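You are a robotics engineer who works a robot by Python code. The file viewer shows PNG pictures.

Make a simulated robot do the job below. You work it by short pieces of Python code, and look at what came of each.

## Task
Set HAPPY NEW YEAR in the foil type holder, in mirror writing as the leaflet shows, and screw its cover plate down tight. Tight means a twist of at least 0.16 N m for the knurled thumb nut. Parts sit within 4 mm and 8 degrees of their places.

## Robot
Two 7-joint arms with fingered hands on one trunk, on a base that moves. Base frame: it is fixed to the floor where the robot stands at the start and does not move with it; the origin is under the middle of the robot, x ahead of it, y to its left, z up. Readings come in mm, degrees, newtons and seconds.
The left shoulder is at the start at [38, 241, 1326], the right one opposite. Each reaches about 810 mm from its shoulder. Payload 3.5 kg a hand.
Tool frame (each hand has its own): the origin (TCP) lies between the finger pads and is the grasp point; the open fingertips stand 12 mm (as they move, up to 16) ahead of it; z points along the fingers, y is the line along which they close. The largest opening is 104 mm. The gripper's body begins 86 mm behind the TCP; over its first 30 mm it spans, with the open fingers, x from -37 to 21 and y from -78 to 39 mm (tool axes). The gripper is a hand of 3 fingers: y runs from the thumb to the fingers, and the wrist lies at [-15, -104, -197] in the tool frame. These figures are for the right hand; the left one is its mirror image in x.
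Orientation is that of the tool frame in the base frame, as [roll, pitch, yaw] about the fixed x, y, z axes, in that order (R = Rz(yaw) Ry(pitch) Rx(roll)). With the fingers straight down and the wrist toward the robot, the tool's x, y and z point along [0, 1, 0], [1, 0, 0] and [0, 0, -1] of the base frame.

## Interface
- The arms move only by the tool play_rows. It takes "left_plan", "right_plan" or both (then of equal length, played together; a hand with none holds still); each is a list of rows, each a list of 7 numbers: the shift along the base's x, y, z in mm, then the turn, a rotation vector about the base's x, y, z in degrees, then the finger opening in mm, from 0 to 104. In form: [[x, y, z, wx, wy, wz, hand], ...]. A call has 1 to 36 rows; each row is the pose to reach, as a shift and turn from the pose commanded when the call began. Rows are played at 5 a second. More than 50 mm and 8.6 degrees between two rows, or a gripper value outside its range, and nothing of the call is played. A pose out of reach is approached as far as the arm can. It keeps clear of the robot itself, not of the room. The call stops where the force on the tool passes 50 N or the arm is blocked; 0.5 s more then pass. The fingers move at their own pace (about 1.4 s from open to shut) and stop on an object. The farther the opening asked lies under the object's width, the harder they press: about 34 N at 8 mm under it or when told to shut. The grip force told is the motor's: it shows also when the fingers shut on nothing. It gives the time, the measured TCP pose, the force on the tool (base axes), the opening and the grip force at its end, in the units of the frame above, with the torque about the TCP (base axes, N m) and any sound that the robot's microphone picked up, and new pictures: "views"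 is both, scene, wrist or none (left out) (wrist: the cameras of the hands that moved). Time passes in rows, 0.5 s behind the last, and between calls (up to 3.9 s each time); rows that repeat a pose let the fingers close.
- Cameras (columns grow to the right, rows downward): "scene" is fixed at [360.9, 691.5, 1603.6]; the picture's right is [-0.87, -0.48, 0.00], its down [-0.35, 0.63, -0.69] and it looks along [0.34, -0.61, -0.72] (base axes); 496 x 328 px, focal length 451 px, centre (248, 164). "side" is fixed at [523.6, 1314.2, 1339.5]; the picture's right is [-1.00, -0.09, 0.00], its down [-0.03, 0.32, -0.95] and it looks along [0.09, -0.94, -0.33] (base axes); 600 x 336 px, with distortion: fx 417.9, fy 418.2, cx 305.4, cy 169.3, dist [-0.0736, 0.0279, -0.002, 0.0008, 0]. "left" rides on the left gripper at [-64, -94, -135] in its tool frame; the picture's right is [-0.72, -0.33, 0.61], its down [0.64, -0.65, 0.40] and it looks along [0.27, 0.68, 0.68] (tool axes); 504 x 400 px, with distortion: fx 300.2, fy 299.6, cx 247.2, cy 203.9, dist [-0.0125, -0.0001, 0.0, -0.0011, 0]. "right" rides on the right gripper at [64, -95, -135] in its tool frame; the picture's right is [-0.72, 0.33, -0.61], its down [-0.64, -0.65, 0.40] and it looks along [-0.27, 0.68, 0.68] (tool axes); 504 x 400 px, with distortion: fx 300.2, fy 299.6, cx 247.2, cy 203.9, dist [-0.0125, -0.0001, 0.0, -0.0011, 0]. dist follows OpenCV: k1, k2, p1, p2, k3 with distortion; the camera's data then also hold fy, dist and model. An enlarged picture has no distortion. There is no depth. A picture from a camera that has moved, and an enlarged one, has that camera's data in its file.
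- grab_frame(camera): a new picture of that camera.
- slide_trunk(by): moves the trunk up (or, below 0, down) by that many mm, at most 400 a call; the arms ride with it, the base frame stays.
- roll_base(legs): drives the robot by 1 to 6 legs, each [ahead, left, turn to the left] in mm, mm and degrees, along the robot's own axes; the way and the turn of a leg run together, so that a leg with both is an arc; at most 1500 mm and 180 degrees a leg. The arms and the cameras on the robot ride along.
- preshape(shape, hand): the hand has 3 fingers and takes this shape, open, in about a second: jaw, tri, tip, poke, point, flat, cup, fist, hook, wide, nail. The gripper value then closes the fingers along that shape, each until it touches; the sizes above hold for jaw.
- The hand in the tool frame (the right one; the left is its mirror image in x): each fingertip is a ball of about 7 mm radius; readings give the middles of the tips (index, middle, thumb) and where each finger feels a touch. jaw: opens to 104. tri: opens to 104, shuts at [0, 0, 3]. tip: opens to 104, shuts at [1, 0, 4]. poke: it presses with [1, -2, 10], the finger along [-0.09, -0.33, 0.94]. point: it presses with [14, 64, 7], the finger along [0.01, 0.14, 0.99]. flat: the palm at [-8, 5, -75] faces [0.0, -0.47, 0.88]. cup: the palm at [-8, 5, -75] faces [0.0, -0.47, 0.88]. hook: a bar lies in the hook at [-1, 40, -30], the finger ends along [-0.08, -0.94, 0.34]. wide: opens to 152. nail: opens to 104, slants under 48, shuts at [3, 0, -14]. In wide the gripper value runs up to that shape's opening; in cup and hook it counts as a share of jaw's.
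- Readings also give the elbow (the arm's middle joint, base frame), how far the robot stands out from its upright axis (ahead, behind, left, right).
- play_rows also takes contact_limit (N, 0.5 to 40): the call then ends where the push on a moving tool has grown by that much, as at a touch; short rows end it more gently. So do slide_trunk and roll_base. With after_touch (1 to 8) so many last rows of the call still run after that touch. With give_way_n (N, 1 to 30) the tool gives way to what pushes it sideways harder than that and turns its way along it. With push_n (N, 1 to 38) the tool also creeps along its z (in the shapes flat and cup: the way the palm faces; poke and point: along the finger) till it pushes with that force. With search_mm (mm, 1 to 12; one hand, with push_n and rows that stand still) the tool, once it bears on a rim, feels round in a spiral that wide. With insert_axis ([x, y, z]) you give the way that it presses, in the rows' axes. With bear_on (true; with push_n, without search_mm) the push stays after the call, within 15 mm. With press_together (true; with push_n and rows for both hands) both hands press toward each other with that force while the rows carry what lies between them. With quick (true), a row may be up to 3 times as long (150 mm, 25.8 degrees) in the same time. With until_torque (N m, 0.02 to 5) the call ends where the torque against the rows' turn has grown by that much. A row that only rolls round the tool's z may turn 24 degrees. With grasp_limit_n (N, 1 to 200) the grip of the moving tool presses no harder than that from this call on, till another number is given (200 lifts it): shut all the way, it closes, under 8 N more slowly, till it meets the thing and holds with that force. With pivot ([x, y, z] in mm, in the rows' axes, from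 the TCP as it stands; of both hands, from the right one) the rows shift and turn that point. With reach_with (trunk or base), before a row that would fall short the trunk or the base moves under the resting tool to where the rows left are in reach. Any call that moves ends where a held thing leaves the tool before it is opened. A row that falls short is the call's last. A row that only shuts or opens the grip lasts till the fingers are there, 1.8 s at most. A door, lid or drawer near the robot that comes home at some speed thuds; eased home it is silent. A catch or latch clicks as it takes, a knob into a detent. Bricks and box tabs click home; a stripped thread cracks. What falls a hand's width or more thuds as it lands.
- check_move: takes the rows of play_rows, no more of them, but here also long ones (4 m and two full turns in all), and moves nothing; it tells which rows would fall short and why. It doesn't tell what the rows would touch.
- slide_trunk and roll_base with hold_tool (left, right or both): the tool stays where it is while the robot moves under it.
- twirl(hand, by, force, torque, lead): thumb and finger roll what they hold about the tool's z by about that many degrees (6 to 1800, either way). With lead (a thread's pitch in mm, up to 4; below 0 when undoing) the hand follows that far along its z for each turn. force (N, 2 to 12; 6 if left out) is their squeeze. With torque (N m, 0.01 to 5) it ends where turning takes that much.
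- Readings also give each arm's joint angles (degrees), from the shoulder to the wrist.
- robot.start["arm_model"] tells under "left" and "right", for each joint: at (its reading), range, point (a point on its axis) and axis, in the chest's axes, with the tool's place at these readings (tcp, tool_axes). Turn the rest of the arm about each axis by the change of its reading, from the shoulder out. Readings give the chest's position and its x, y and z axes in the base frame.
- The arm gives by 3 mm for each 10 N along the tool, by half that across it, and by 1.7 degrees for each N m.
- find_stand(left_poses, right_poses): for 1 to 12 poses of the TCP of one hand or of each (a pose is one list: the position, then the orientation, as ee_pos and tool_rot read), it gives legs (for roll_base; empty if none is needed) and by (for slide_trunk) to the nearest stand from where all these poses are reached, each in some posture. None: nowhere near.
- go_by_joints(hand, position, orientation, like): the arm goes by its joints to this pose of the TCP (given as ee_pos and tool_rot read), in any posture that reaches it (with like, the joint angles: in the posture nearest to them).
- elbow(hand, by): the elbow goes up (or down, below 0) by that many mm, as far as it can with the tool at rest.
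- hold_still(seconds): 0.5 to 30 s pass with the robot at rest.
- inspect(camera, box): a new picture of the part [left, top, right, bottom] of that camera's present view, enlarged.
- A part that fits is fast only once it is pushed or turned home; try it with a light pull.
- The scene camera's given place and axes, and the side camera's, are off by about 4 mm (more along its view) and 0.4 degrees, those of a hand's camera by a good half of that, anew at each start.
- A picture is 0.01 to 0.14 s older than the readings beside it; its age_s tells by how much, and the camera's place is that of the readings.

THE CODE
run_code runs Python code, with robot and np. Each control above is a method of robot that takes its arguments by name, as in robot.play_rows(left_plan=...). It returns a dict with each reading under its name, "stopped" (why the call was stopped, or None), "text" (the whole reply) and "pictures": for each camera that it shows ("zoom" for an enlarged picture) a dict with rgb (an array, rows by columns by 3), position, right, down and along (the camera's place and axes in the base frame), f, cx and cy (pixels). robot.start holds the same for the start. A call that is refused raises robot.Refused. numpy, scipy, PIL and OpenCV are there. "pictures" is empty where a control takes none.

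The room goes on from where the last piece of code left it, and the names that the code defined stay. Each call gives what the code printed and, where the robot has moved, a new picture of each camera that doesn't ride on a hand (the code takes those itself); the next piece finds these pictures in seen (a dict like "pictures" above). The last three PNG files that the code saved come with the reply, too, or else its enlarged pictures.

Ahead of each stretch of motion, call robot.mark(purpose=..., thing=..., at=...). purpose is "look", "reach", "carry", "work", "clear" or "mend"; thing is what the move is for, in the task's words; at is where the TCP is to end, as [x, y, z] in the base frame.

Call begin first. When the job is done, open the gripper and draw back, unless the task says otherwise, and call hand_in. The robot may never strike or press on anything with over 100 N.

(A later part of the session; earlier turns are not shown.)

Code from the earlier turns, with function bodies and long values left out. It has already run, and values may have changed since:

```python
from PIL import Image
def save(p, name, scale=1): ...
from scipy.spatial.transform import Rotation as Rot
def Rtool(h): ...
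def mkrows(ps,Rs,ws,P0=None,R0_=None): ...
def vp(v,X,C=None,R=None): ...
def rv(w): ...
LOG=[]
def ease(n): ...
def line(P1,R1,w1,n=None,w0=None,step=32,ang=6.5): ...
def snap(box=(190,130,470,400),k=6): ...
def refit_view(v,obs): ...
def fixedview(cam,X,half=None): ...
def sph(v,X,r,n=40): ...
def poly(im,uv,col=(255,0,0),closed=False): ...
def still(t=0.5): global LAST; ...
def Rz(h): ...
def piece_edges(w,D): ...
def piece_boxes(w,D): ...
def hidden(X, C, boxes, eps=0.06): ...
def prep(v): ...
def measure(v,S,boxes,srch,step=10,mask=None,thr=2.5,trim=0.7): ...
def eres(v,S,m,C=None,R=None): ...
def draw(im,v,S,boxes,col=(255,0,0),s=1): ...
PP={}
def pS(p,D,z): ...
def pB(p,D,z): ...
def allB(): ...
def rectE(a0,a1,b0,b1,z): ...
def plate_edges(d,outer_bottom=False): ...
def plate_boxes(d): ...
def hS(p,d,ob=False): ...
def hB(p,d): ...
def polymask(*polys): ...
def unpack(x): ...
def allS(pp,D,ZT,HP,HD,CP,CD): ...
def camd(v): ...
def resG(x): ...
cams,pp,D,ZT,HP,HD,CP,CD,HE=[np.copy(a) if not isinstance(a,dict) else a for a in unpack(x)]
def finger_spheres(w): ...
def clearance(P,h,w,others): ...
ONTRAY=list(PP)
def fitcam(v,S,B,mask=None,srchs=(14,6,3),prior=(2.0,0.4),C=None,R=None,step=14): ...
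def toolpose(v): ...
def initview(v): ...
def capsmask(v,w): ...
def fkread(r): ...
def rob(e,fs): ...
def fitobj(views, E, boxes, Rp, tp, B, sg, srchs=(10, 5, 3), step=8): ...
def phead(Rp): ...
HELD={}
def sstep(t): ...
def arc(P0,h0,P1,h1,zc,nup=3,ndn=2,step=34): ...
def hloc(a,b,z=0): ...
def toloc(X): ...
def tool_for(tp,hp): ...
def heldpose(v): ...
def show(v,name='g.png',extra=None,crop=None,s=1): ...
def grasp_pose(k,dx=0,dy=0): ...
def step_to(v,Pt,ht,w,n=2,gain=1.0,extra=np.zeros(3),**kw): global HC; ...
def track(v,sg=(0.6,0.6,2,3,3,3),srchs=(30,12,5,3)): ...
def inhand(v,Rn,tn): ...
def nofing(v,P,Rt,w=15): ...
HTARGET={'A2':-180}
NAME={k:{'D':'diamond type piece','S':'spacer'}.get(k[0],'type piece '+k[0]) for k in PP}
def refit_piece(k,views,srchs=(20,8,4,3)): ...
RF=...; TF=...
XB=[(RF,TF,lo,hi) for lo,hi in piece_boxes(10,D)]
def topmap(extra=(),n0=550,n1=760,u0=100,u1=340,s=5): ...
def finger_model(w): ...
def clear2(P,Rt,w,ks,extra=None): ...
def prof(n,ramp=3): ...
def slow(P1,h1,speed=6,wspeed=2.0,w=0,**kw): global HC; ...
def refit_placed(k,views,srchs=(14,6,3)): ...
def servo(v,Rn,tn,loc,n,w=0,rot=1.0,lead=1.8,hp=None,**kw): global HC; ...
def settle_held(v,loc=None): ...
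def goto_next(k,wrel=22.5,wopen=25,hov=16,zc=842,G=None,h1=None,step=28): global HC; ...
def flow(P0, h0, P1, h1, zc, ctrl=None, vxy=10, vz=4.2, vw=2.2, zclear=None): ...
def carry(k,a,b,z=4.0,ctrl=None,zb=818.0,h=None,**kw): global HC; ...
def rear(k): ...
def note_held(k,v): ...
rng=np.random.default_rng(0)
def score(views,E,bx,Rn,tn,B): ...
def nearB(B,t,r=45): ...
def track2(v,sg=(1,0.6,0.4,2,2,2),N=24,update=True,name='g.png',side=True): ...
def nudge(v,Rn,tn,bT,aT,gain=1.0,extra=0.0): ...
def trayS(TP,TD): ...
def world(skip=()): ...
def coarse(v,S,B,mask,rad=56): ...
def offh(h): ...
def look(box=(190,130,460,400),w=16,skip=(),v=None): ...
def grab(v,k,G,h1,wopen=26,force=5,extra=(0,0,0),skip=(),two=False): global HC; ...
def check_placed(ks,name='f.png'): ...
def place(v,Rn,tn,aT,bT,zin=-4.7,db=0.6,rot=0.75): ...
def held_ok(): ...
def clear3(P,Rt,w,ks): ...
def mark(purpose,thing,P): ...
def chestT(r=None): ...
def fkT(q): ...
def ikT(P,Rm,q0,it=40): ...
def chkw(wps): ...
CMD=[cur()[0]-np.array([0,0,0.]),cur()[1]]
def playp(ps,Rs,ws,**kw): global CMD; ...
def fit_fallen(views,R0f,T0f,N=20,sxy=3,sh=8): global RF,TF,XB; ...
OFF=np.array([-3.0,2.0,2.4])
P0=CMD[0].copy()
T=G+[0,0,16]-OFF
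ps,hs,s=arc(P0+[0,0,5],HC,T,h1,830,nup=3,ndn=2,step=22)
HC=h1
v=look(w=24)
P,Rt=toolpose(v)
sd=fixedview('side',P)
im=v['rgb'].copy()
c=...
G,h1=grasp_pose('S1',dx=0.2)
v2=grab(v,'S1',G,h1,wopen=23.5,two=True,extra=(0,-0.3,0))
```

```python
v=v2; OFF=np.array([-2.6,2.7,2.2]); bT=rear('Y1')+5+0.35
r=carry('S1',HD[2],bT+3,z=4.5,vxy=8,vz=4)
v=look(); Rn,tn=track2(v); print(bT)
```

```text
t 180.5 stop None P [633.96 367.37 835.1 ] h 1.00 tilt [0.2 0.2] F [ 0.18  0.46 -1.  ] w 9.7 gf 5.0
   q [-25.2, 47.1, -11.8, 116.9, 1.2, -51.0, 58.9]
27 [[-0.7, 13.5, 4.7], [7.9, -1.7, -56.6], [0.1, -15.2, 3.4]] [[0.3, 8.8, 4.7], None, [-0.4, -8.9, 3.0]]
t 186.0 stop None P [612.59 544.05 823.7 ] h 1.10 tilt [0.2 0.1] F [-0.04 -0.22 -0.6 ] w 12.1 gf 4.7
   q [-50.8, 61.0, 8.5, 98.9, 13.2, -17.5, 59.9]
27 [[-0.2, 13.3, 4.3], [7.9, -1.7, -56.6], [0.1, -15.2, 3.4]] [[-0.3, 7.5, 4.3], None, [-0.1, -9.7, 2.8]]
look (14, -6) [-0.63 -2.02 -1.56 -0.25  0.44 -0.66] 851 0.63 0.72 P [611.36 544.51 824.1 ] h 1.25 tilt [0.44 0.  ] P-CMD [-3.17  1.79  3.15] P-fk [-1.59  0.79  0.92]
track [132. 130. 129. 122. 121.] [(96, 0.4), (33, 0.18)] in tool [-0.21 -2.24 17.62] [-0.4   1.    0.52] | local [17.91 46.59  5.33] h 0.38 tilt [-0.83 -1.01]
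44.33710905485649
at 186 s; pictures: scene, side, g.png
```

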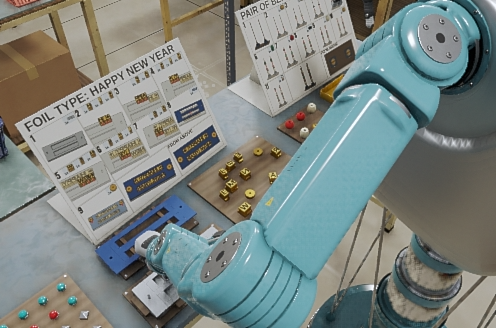

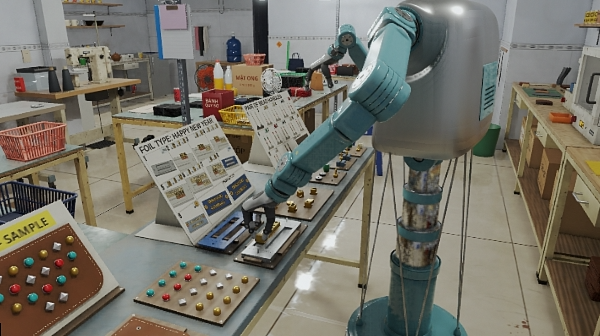

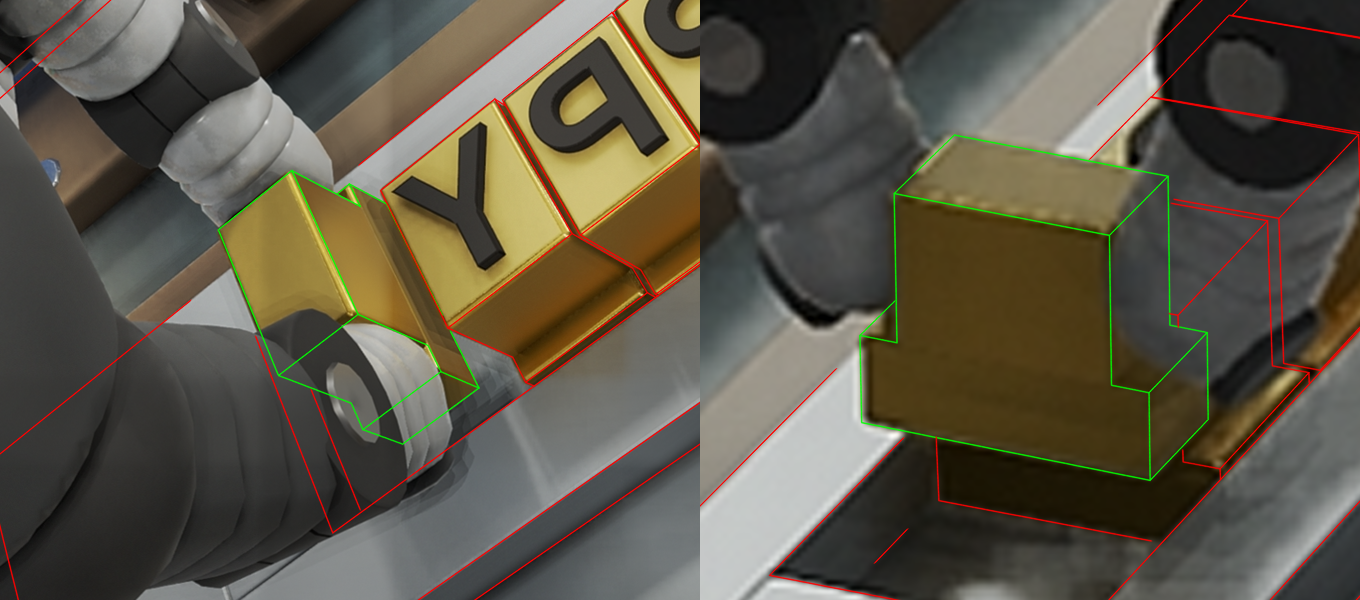

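```python
v,Rn,tn=place(v,Rn,tn,HD[2],bT,zin=-4.7)
```

```text
servo dP [ 0.26 -1.43 -3.86] drot [-0.76  0.62 -0.29]
t 187.0 stop None P [613.68 541.55 818.6 ] h 0.79 tilt [-0.59 -0.61] F [-1.19  0.19 -0.8 ] w 12.1 gf 5.1
   q [-49.3, 62.4, 6.1, 97.6, 14.5, -16.4, 60.0]
look (16, -8) [-0.49 -1.94 -1.1  -0.37  0.33 -0.5 ] 824 0.64 0.72 P [612.32 542.43 819.63] h 0.80 tilt [-0.29 -0.64] P-CMD [-2.47  1.15  2.54] P-fk [-1.36  1.05  1.14]
track [104. 102. 101.  97.  94.] [(80, 0.28), (33, 0.29)] in tool [-0.21 -2.36 17.49] [-0.29  0.39  1.01] | local [18.51 44.34  1.03] h -0.57 tilt [-0.    0.25]
servo dP [-0.55 -0.   -5.73] drot [0. 0. 0.]
t 188.1 stop None P [612.27 541.78 813.7 ] h 0.79 tilt [-0.59 -0.61] F [0.31 0.39 0.  ] w 12.2 gf 4.9
   q [-47.7, 61.6, 4.7, 96.5, 14.1, -16.0, 59.5]
look (14, -6) [-0.74 -1.53 -1.02 -0.29  0.39 -0.44] 806 0.69 0.72 P [611.27 542.45 814.41] h 0.73 tilt [-0.23 -0.72] P-CMD [-2.98  1.16  3.05] P-fk [-1.66  1.01  1.58]
track [82. 81. 80. 79. 78.] [(62, 0.66), (29, 0.33)] in tool [ 0.15 -2.52 17.4 ] [ 0.36  2.14 -0.99] | local [17.32 44.7  -4.11] h 1.38 tilt [ 0.63 -1.42]
target 17.965372915565357 44.33710905485649
at 188 s; pictures: scene, side, g.png
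```

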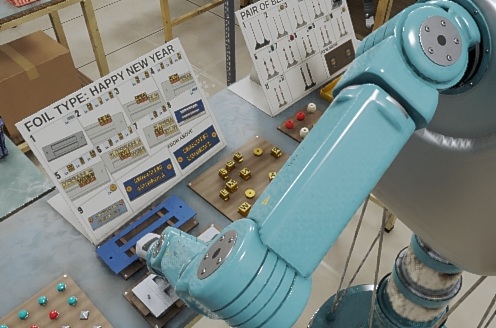

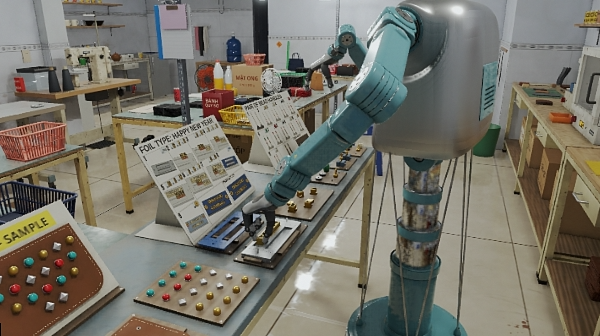

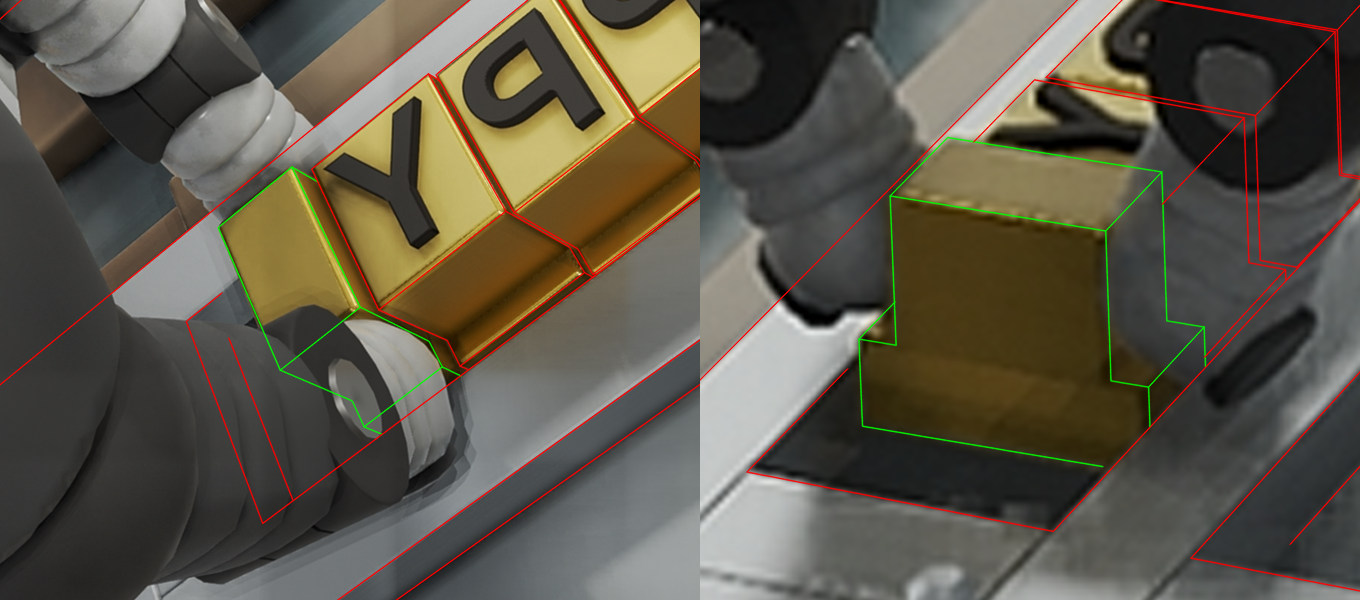

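```python
_goto_next=goto_next
def goto_next(k,wrel=22.5,wopen=25,hov=16,zc=842,G=None,h1=None,step=26):
    global HC
    if G is None: G,h1=grasp_pose(k)
    P0=CMD[0].copy(); Rc=CMD[1]; tilt=Rot.from_matrix(Rc@Rtool(HC).T).as_rotvec()
    ps,hs,s=arc(P0+[0,0,4],HC,G+[0,0,hov]-OFF,h1,zc,nup=3,ndn=2,step=step)
    Rs=[Rot.from_rotvec(tilt*(1-a)).as_matrix()@Rtool(h) for a,h in zip(s,hs)]; ws=[wrel if a<0.05 else wopen for a in s]
    ps=[P0+[0,0,4]]+ps; Rs=[Rc]+Rs; ws=[wrel]+ws
    txt=robot.check_move(left_plan=mkrows(ps+[G-OFF],Rs+Rs[-1:],ws+ws[-1:],P0,Rc))['text']
    if 'every row' not in txt: raise RuntimeError(txt)
    mark('clear','placed type piece',P0+[0,0,12]); r=playp([P0],[Rc],[wrel])
    mark('reach',NAME[k],G); r=playp(ps,Rs,ws); HC=h1
    return G,h1
GY=-1.7; OFF=np.array([-3.0,2.3,2.8]); settle_held(v)
G,h1=goto_next('D2',wopen=26)
v=look(w=26,skip=['fallen']); print(G,h1)
show(v,crop=(G,500,450)); check_placed(['Y1','S1']);
```

```text
t 189.6 stop None P [612.08 541.73 813.8 ] h 0.79 tilt [-0.59 -0.61] F [ 0.53 -0.06  0.4 ] w 19.1 gf 0.0
   q [-47.8, 61.6, 4.8, 96.5, 14.1, -16.0, 59.5]
t 193.4 stop None P [583.61 260.53 821.8 ] h 3.50 tilt [0. 0.] F [ 0.34 -0.11  0.4 ] w 22.1 gf 0.0
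   q [-22.8, 27.3, -22.7, 120.7, -18.6, -63.4, 58.4]
look (16, -16) [-1.31 -0.7   0.22  0.12  0.3  -0.36] 518 0.58 0.71 P [580.75 261.86 822.96] h 3.52 tilt [ 0.3  -0.37] P-CMD [-3.46  0.86  1.85] P-fk [-2.57  1.45  1.79]
[581.21 263.3  807.91] 3.154868001953247
placed Y1 d [-0.05  0.05 -0.   -0.05  0.    0.5 ] [(29, 0.57), (18, 0.36)] local [18.34 31.23 -7.68] h 0.68 edges 23.43 39.03
placed S1 d [-0.14 -0.43  0.01  0.11 -0.01 -0.01] [(32, 0.69), (23, 0.39)] local [17.82 44.28 -7.67] h -0.01 edges 39.28 49.28
at 193 s; pictures: scene, side, g.png, f.png
```

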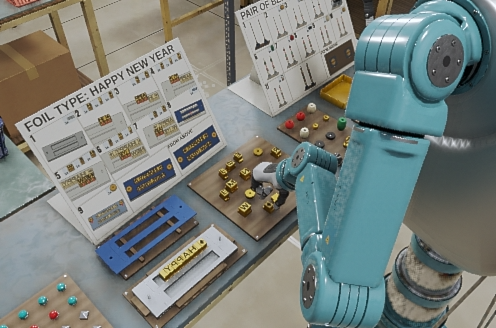

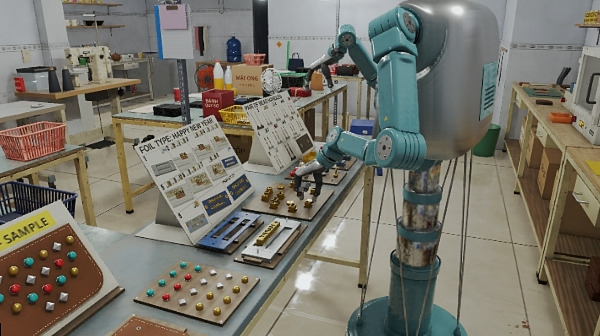

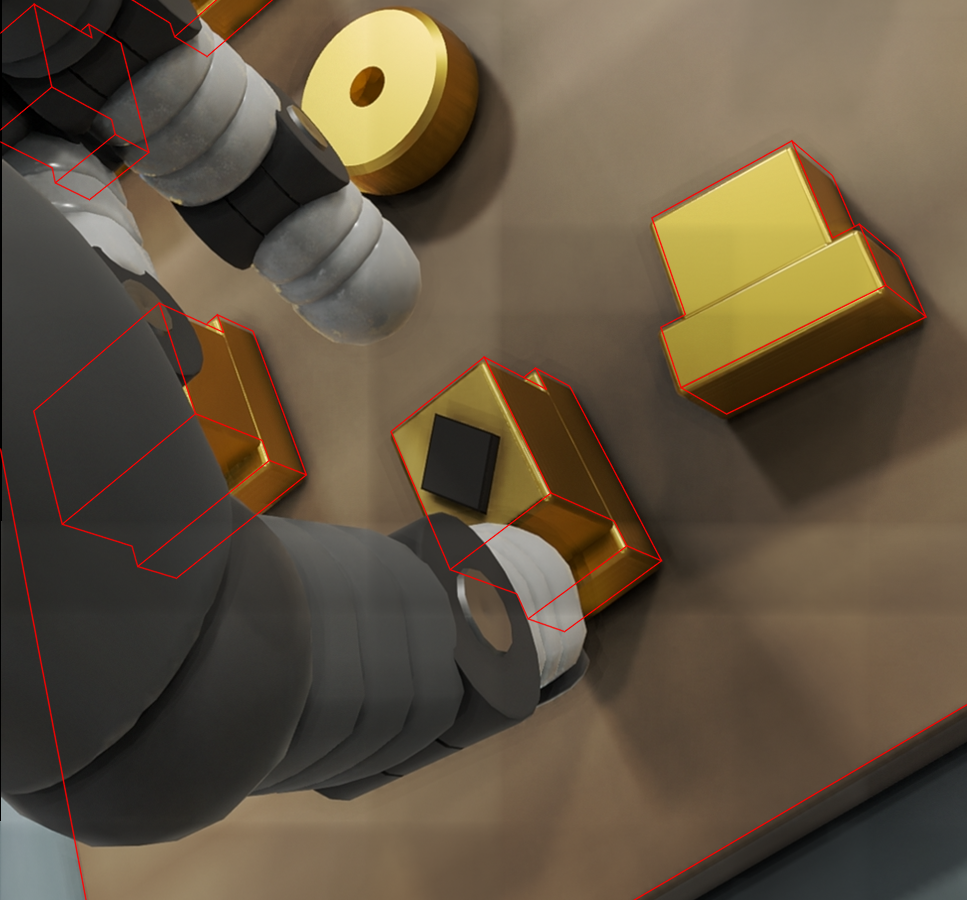

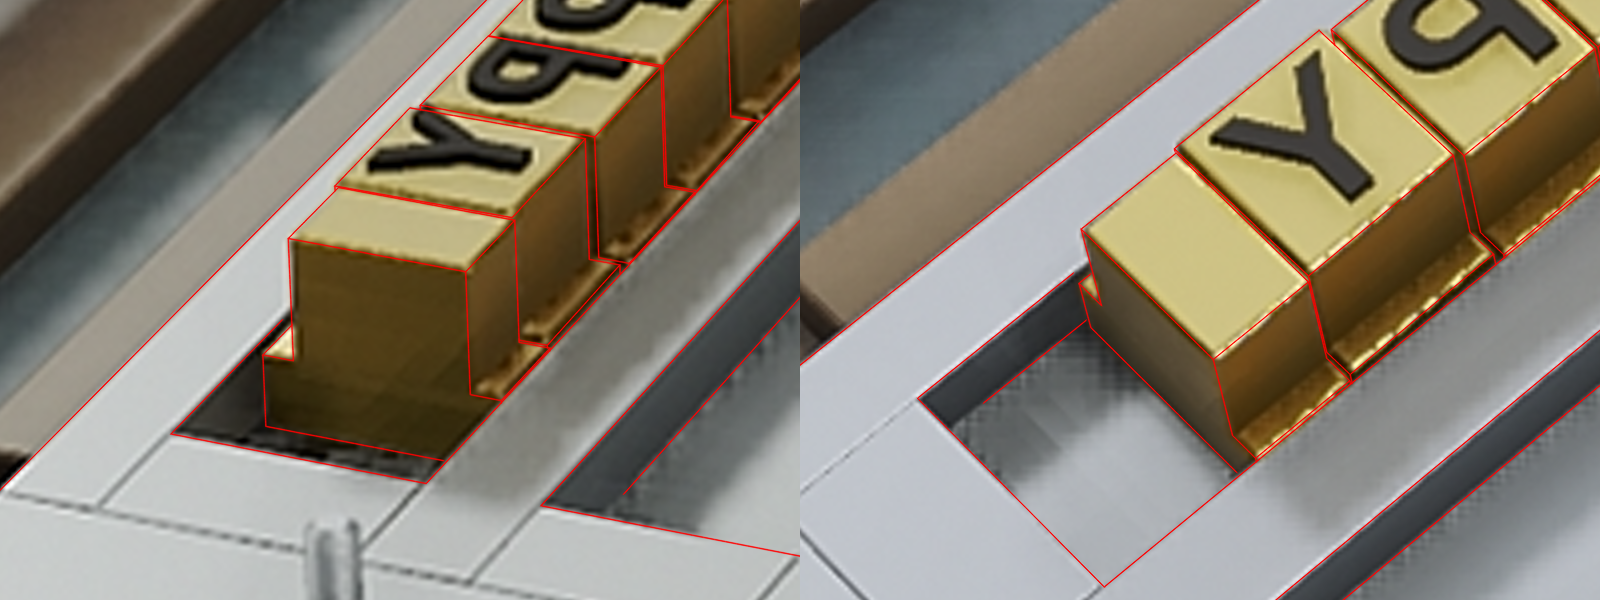

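```python
fit_fallen([(v,capsmask(v,24),1)],RF,TF,N=4,sxy=0.5,sh=1)
v=grab(v,'D2',G,h1,wopen=26)
if held_ok():
    OFF=np.array([-3.0,1.8,2.8]); bT=57.2
    r=carry('D2',HD[2],bT+2,z=4.5,vxy=10)
    v=look(); Rn,tn=track2(v); print(bT)
```

```text
[173. 173. 173. 173.] [575.75 230.82 794.52] top dir -7.96815484880142
t 195.7 stop None P [583.27 262.92 807.2 ] h 2.90 tilt [ 0.21 -0.19] F [-0.35 -0.61 -0.5 ] w 10.6 gf 5.3
   q [-22.6, 27.2, -22.8, 117.6, -18.9, -60.3, 58.9]
[[0.1, 13.7, 4.9], [8.9, -3.4, -54.1], [-0.7, -14.8, 3.5]] [[-0.1, 7.3, 3.7], None, [-0.9, -9.6, 2.9]]
look (16, -12) [-0.95 -0.21  0.15  0.18  0.28 -0.19] 442 0.29 0.80 P [581.75 264.   808.65] h 2.98 tilt [ 0.28 -0.42] P-CMD [-2.92  1.56  2.6 ] P-fk [-2.33  1.38  1.48]
held D2 moved [0.26 0.18 0.  ] [(93, 0.57)] score 113 in tool [-0.36 -2.09 19.13] rot [ 0.55  0.53 -0.26]
t 200.5 stop None P [596.71 390.82 836.2 ] h 1.90 tilt [ 0.11 -0.4 ] F [-0.18 -0.46 -1.1 ] w 10.5 gf 5.3
   q [-37.2, 47.6, -5.1, 120.3, -1.8, -46.6, 61.8]
22 [[0.1, 13.7, 4.9], [8.3, -3.5, -56.6], [-0.7, -14.8, 3.5]] [[0.1, 8.5, 4.1], None, [-0.6, -9.6, 3.4]]
t 205.2 stop None P [611.99 556.94 822.9 ] h 0.50 tilt [ 0.4 -0.1] F [ 0.92  0.04 -0.2 ] w 13.2 gf 4.9
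   q [-51.8, 63.1, 7.9, 96.3, 11.8, -13.9, 62.8]
22 [[-0.6, 13.0, 3.4], [8.3, -3.5, -56.6], [0.9, -15.3, 2.7]] [[0.1, 8.6, 3.7], None, [0.0, -9.4, 2.8]]
look (18, 2) [-1.25 -0.94 -1.59 -0.13  0.61 -0.4 ] 832 0.68 0.72 P [611.26 556.88 824.87] h 0.49 tilt [ 0.61 -0.12] P-CMD [-3.07  1.46  2.9 ] P-fk [-0.63  1.57  0.68]
track [137. 112. 110. 110. 110.] [(129, 0.42), (35, 0.22)] in tool [-0.26 -3.01 18.14] [0.53 0.87 2.49] | local [17.17 58.91  5.56] h -2.35 tilt [-0.09 -0.76]
57.2
at 205 s; pictures: scene, side, f.png, g.png
```

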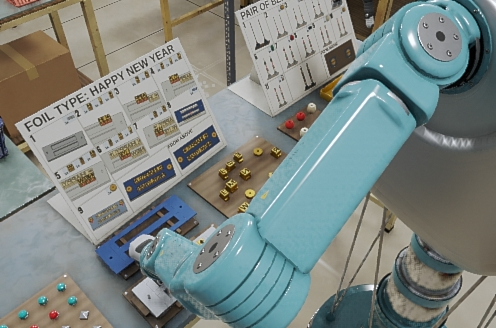

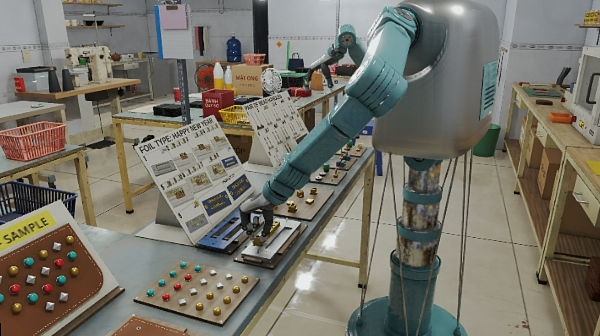

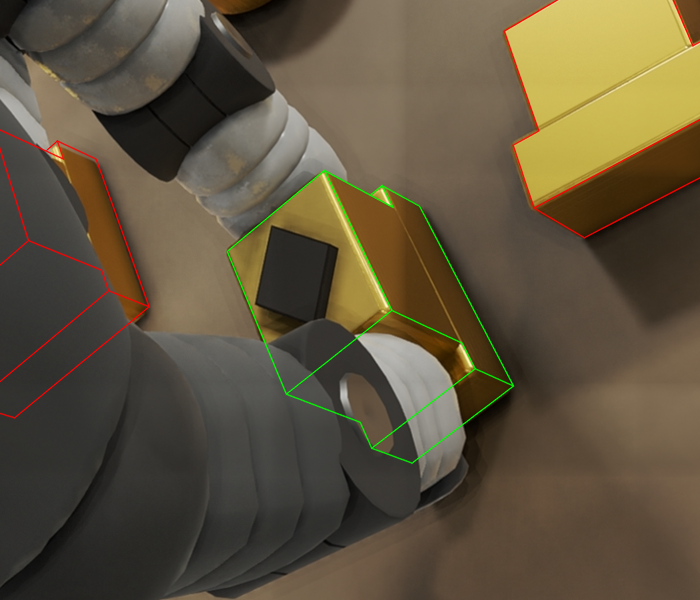

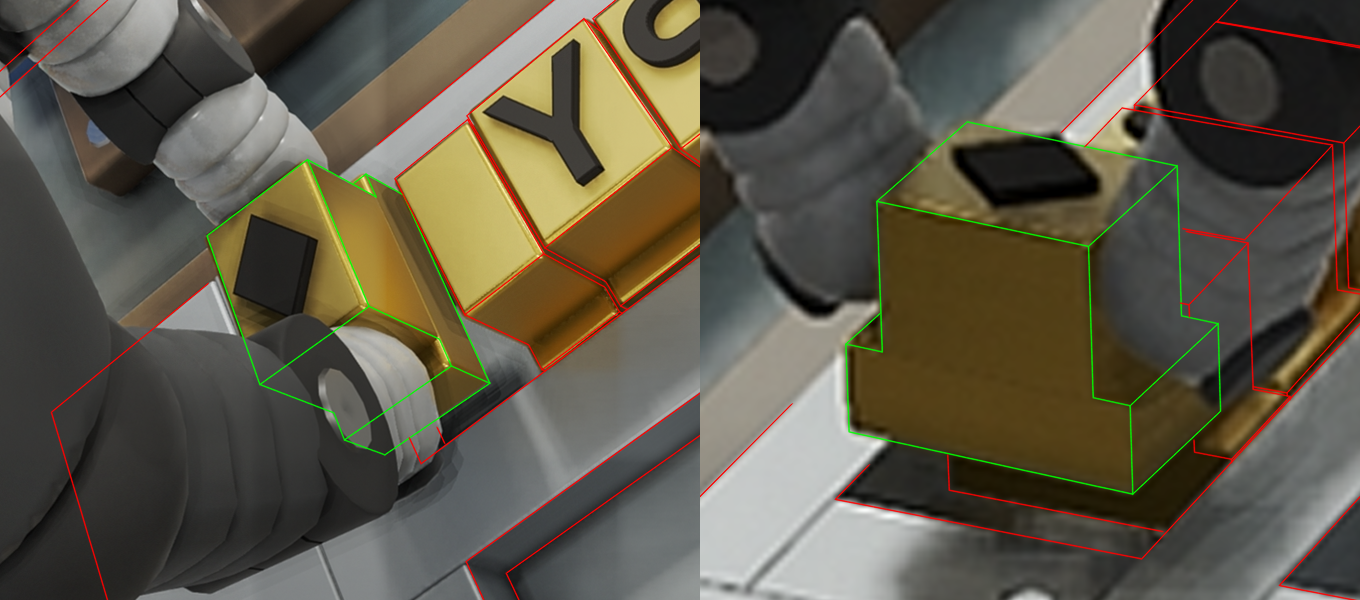

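```python
v,Rn,tn=place(v,Rn,tn,HD[2],57.0,zin=-5.2,db=0.0)
```

```text
servo dP [ 0.81 -1.64 -4.07] drot [-0.57  0.06  1.76]
t 206.0 stop None P [613.28 555.22 820.3 ] h 2.00 tilt [ 0.11 -0.4 ] F [-0.14 -0.25  0.5 ] w 13.8 gf 5.5
   q [-50.0, 62.6, 6.6, 95.9, 12.3, -15.1, 63.2]
look (12, -8) [-0.66 -1.19 -1.44 -0.39  0.39 -0.05] 824 0.71 0.73 P [612.   555.5  821.01] h 1.91 tilt [ 0.34 -0.43] P-CMD [-3.15  1.72  3.11] P-fk [-0.82  1.33  0.55]
track [121. 119. 109. 108. 108.] [(109, 0.45), (34, 0.39)] in tool [-0.79 -2.97 17.91] [-0.37  0.37 -0.16] | local [17.87 56.82  1.96] h 1.72 tilt [-0.69  0.05]
servo dP [ 0.09  0.18 -7.16] drot [ 0.  0. -0.]
t 207.1 stop None P [612.04 554.05 813.3 ] h 2.00 tilt [ 0.11 -0.4 ] F [ 0.43  0.32 -0.5 ] w 13.8 gf 5.6
   q [-48.2, 61.8, 5.1, 94.7, 11.9, -14.6, 62.7]
look (20, -6) [ 0.12 -1.26 -2.16 -0.37  0.35 -0.15] 803 0.71 0.72 P [612.37 555.41 814.39] h 2.00 tilt [ 0.3  -0.45] P-CMD [-2.86  1.44  3.65] P-fk [-0.56  1.24 -0.34]
track [84. 76. 75. 75. 75.] [(81, 0.71), (21, 0.15)] in tool [-0.26 -3.23 17.9 ] [ 0.9   2.24 -1.01] | local [17.96 57.24 -4.66] h 2.67 tilt [ 0.7  -1.75]
target 17.965372915565357 57.0
at 207 s; pictures: scene, side, g.png
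```

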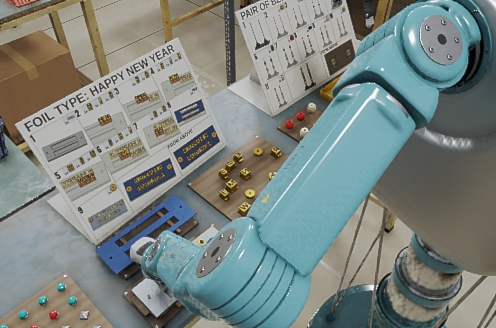

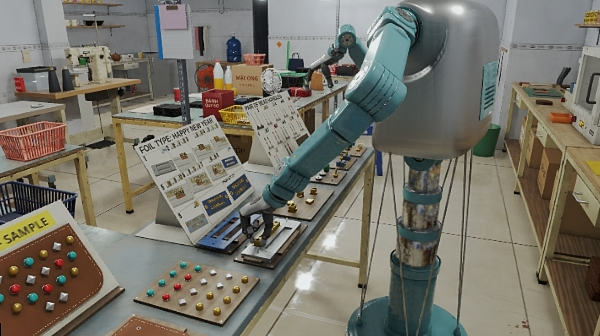

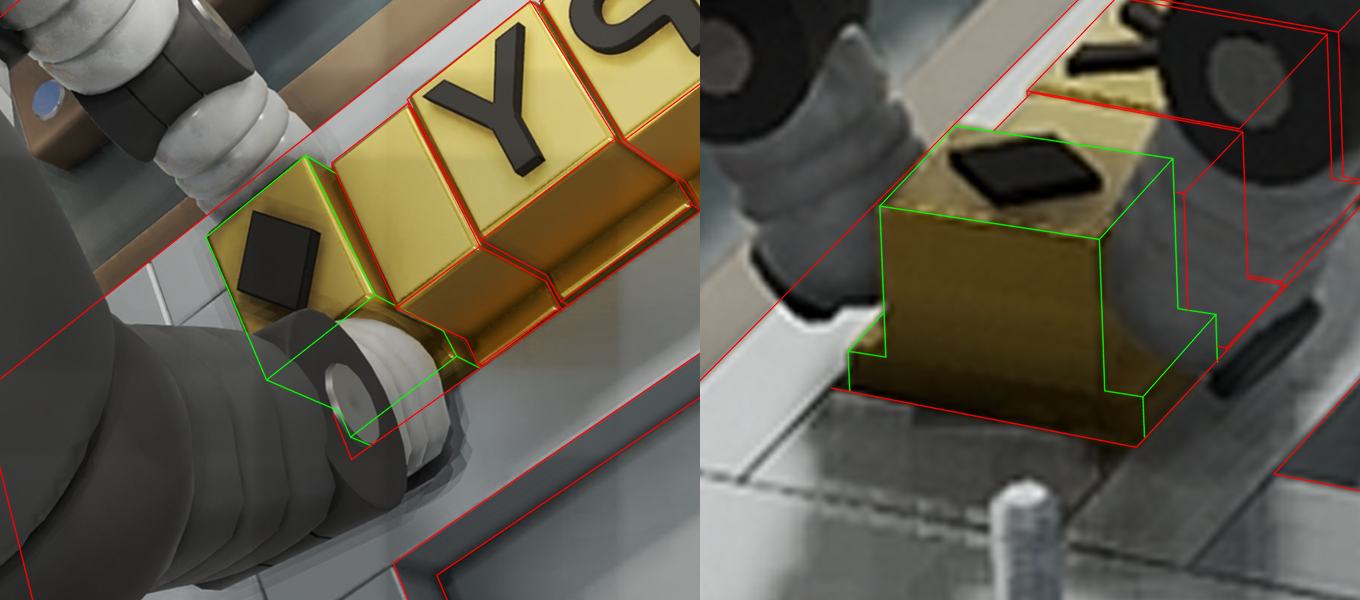

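```python
OFF=np.array([-3.2,2.4,3.2]); settle_held(v)
G,h1=goto_next('N',wopen=26)
v=look(w=26); refit_piece('N',[(v,capsmask(v,26),1)],srchs=(8,4,3)); G,h1=grasp_pose('N'); print(G,h1)
show(v,crop=(G,500,450)); check_placed(['S1','D2'])
sc=fixedview('scene',hloc(0,0,5),half=(50,45)); save(sc,'h.png',2)
```

```text
t 208.6 stop None P [611.68 554.27 813.2 ] h 2.00 tilt [ 0.11 -0.4 ] F [0.7  0.09 0.6 ] w 21.6 gf 0.1
   q [-48.3, 61.8, 5.0, 94.7, 11.9, -14.6, 62.7]
t 213.0 stop None P [689.74 227.29 821.3 ] h -2.30 tilt [0.11 0.2 ] F [ 0.25 -0.14 -0.1 ] w 25.0 gf 0.1
   q [2.0, 30.4, -31.7, 105.2, -4.5, -63.4, 54.4]
look (16, 0) [-0.33 -0.95 -0.94 -0.16  0.27 -0.45] 479 0.72 0.71 P [689.38 227.61 823.03] h -2.41 tilt [ 0.27 -0.09] P-CMD [-4.29  2.66  2.32] P-fk [-1.18  1.3   0.81]
N [ 0.7  -0.    0.    0.06 -0.01 -0.04] [(120, 0.73)] [689.47 227.44  -2.9   18.5 ]
[691.17 227.35 807.91] -2.901481972067734
placed S1 d [ 0.16 -0.15 -0.    0.04 -0.02 -0.09] [(24, 0.26), (15, 0.45)] local [17.98 44.14 -7.68] h -0.10 edges 39.14 49.14
placed D2 d [-0.12 -0.02  0.    0.02 -0.01 -0.24] [(29, 0.42), (21, 0.32)] local [17.85 57.22 -7.67] h -0.24 edges 50.47 63.97
at 213 s; pictures: scene, side, g.png, f.png, h.png
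```

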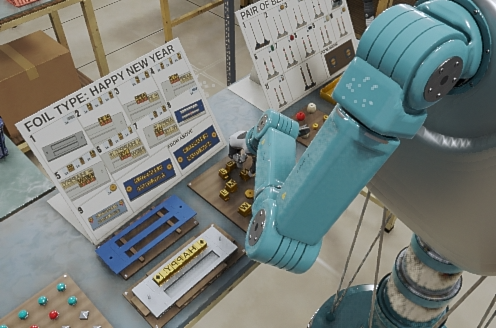

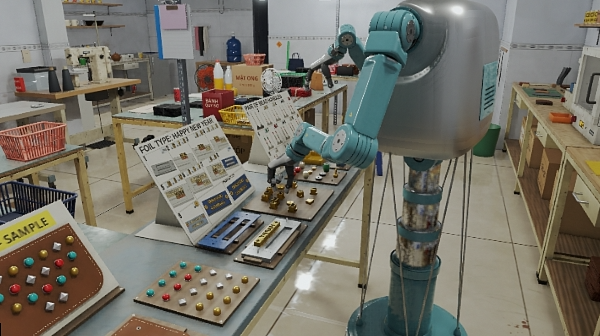

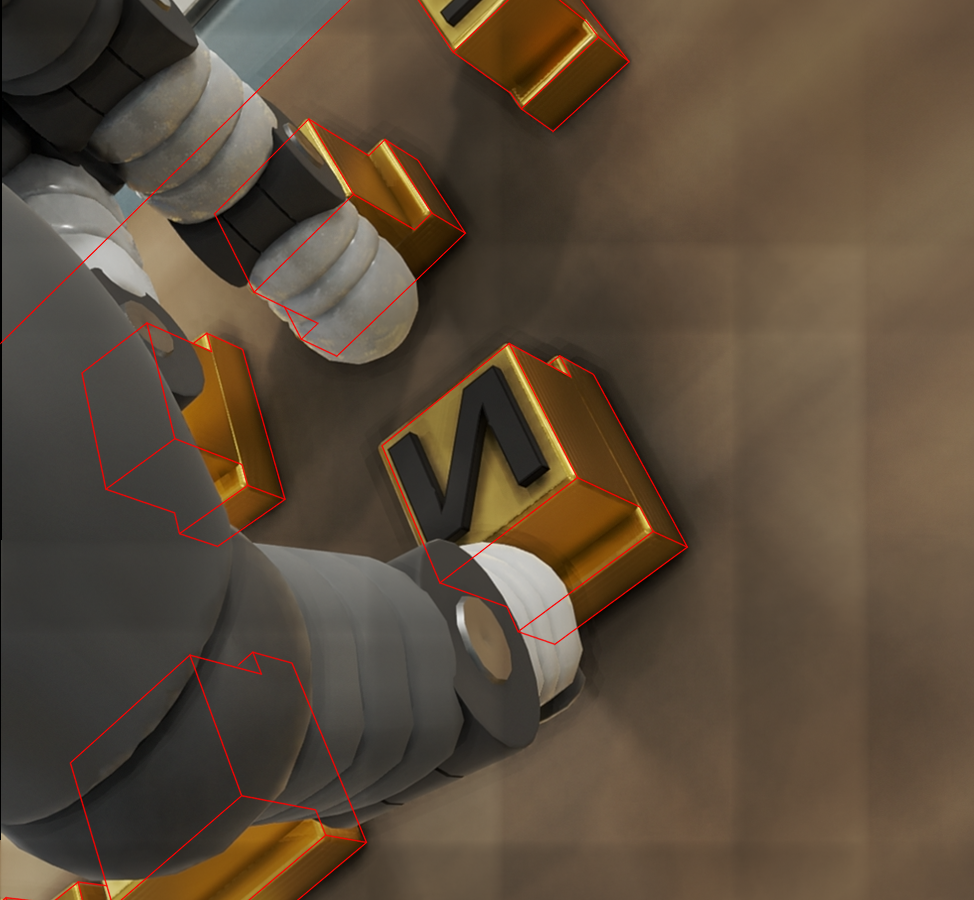

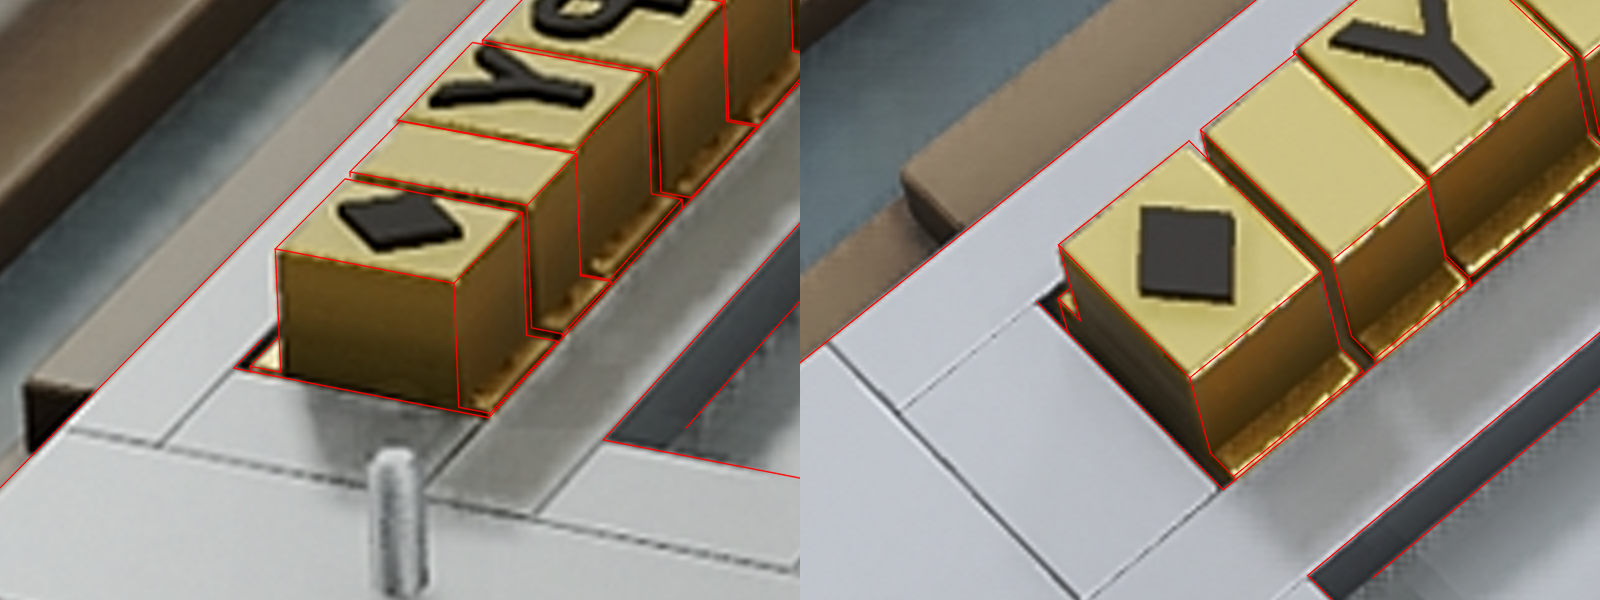

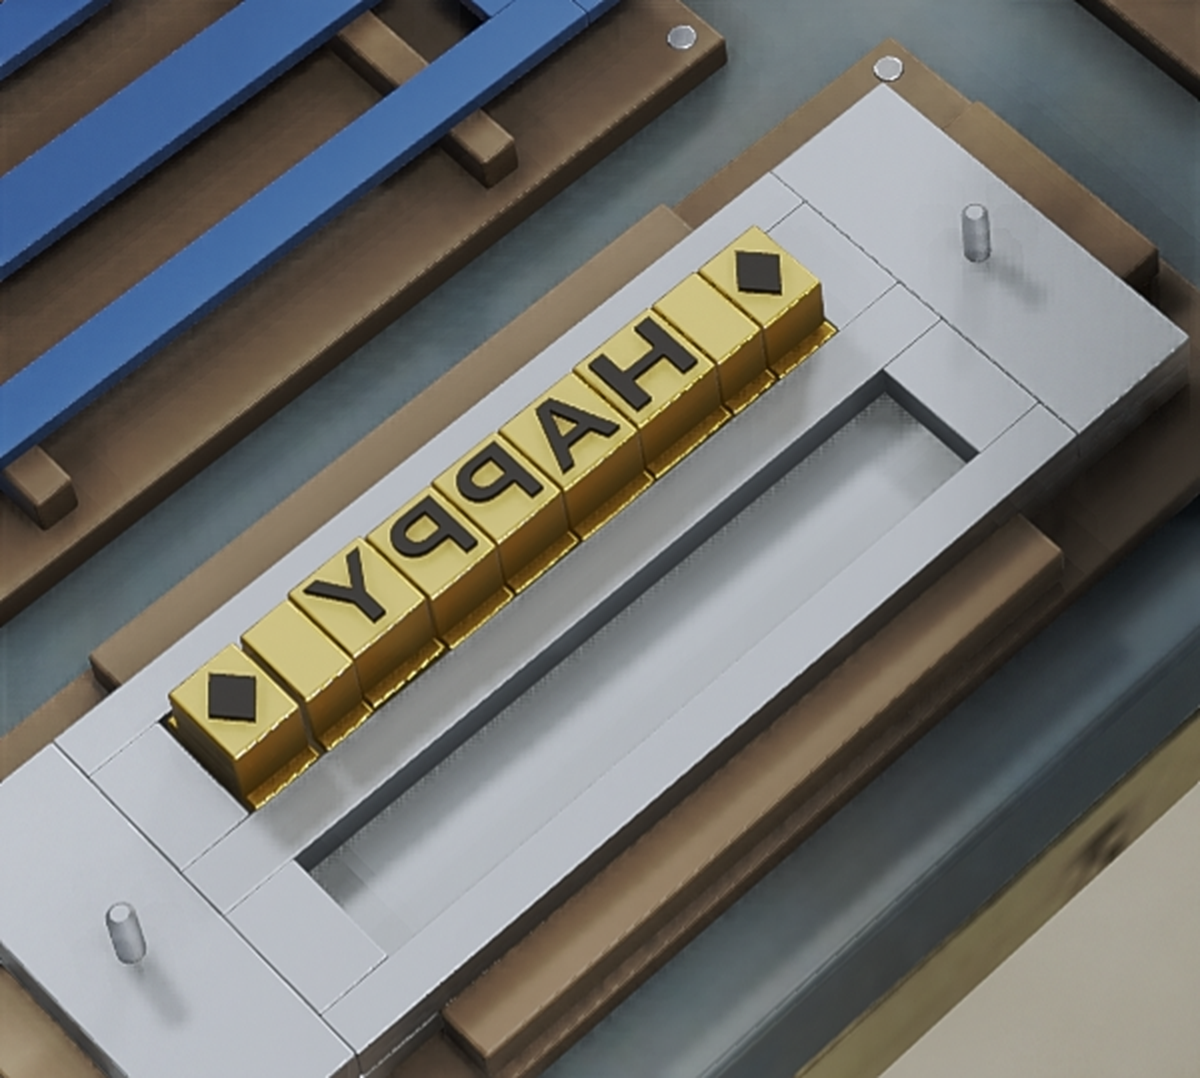

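View /workdir/runs/start0/g.png

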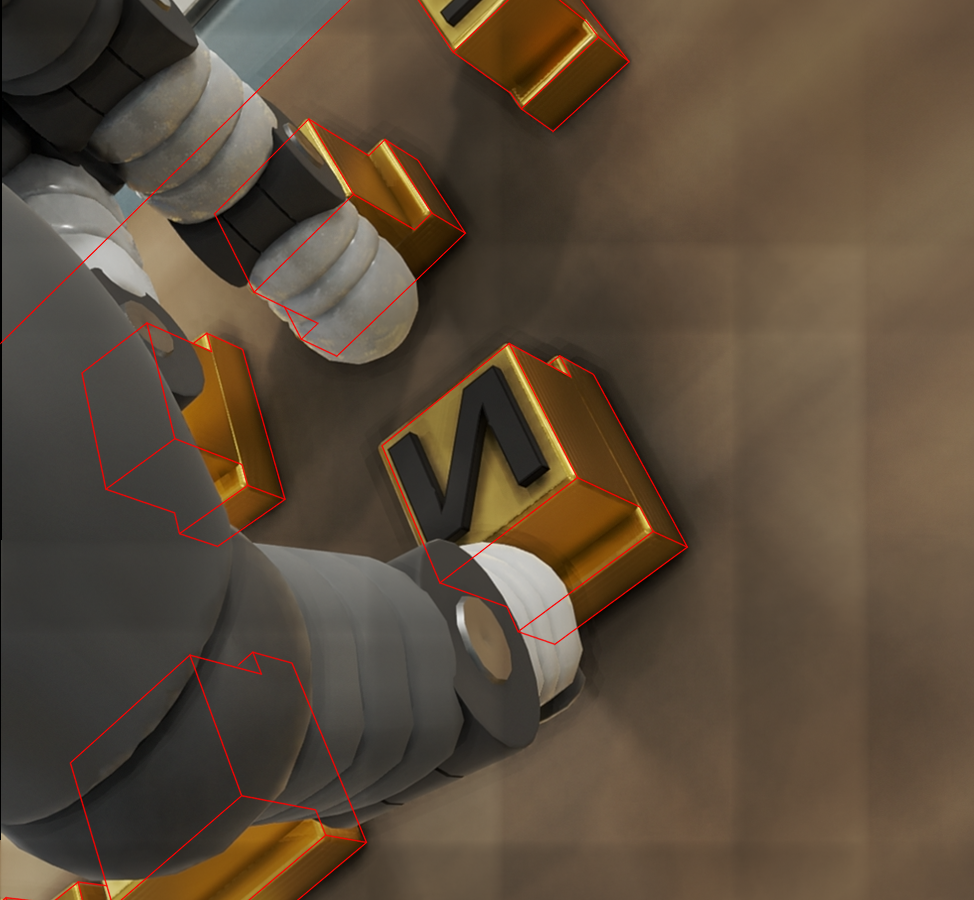

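```python
names=['grab','held_ok','carry','place','nudge','settle_held','goto_next','grasp_pose','look','track2','playp','mkrows','mark','slow','step_to','servo','flow','arc','prof','rear','check_placed','refit_piece','show','world','Rtool','hloc','toloc']
mark('reach',NAME['N'],G)
v=grab(v,'N',G,h1,wopen=26); print(held_ok(),HELD['t'])
```

```text
t 215.6 stop None P [692.78 225.63 806.2 ] h -2.80 tilt [0.1  0.09] F [0.   1.14 0.3 ] w 14.1 gf 4.6
   q [2.4, 29.4, -32.2, 101.4, -5.3, -60.3, 54.4]
[[-1.0, 11.7, 3.3], [7.6, -3.0, -53.4], [0.1, -16.3, 2.4]] [[-1.0, 7.5, 3.9], None, [-0.1, -9.1, 2.4]]
look (4, 0) [-0.63 -0.13 -1.57 -0.13  0.37 -0.48] 394 0.76 0.68 P [691.64 226.52 806.38] h -2.88 tilt [ 0.38 -0.12] P-CMD [-3.82  1.82  0.8 ] P-fk [-1.38  0.66 -0.01]
held N moved [-0.82 -0.22 -0.  ] [(98, 0.33)] score 120 in tool [ 0.58 -3.14 16.86] rot [0.63 0.4  0.2 ]
True [ 0.58 -3.14 16.86]
at 216 s; pictures: scene, side, f.png
```

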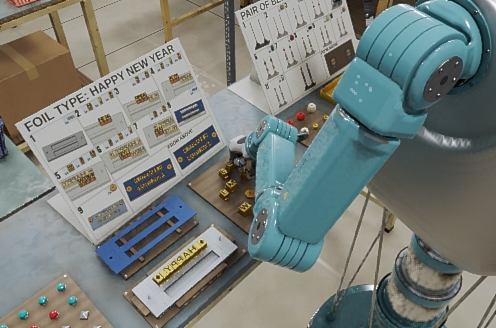

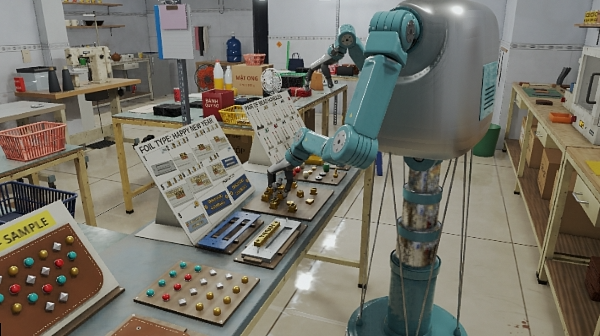

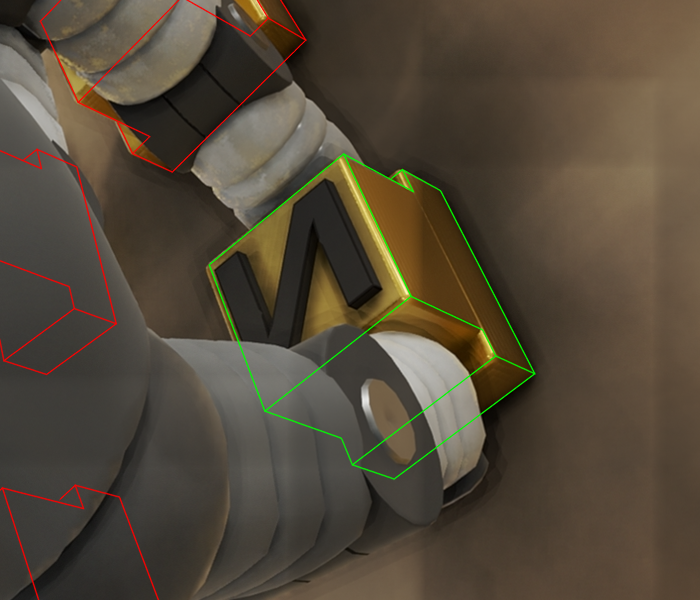

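```python
OFF=np.array([-3.3,2.1,2.2])
aT=-HD[2]; bT=-HD[4]+0.6+PP['N'][3]/2; print(HD,bT,HTARGET)
r=carry('N',aT,bT+3,z=4.5,vxy=10,vw=2.5)
v=look(); Rn,tn=track2(v)
```

```text
[107.76  39.91  17.97  12.44  65.47   7.68] -55.62379451381612 {'A2': -180, 'P2': -180}
t 223.1 stop None P [579.27 443.18 822.1 ] h 0.80 tilt [ 0.1 -0.1] F [ 0.33  0.71 -0.2 ] w 14.1 gf 5.0
   q [-46.9, 55.3, -1.4, 115.1, -5.8, -34.8, 72.3]
35 [[-1.0, 11.7, 3.3], [7.6, -3.3, -57.3], [0.1, -16.3, 2.4]] [[-0.9, 8.4, 4.1], None, [0.1, -10.1, 3.1]]
look (12, -12) [-0.29 -1.35  0.15 -0.17  0.1  -0.27] 322 0.47 0.89 P [577.66 443.34 823.92] h 0.82 tilt [ 0.1  -0.08] P-CMD [-2.78  1.17  3.63] P-fk [-2.09  1.25  0.93]
track [152. 152. 151. 149. 149.] [(159, 0.4), (43, 0.64)] in tool [ 0.53 -2.95 17.1 ] [ 0.14 -0.2   0.32] | local [-17.23 -53.64   5.68] h 0.15 tilt [0.04 0.28]
at 223 s; pictures: scene, side, g.png
```

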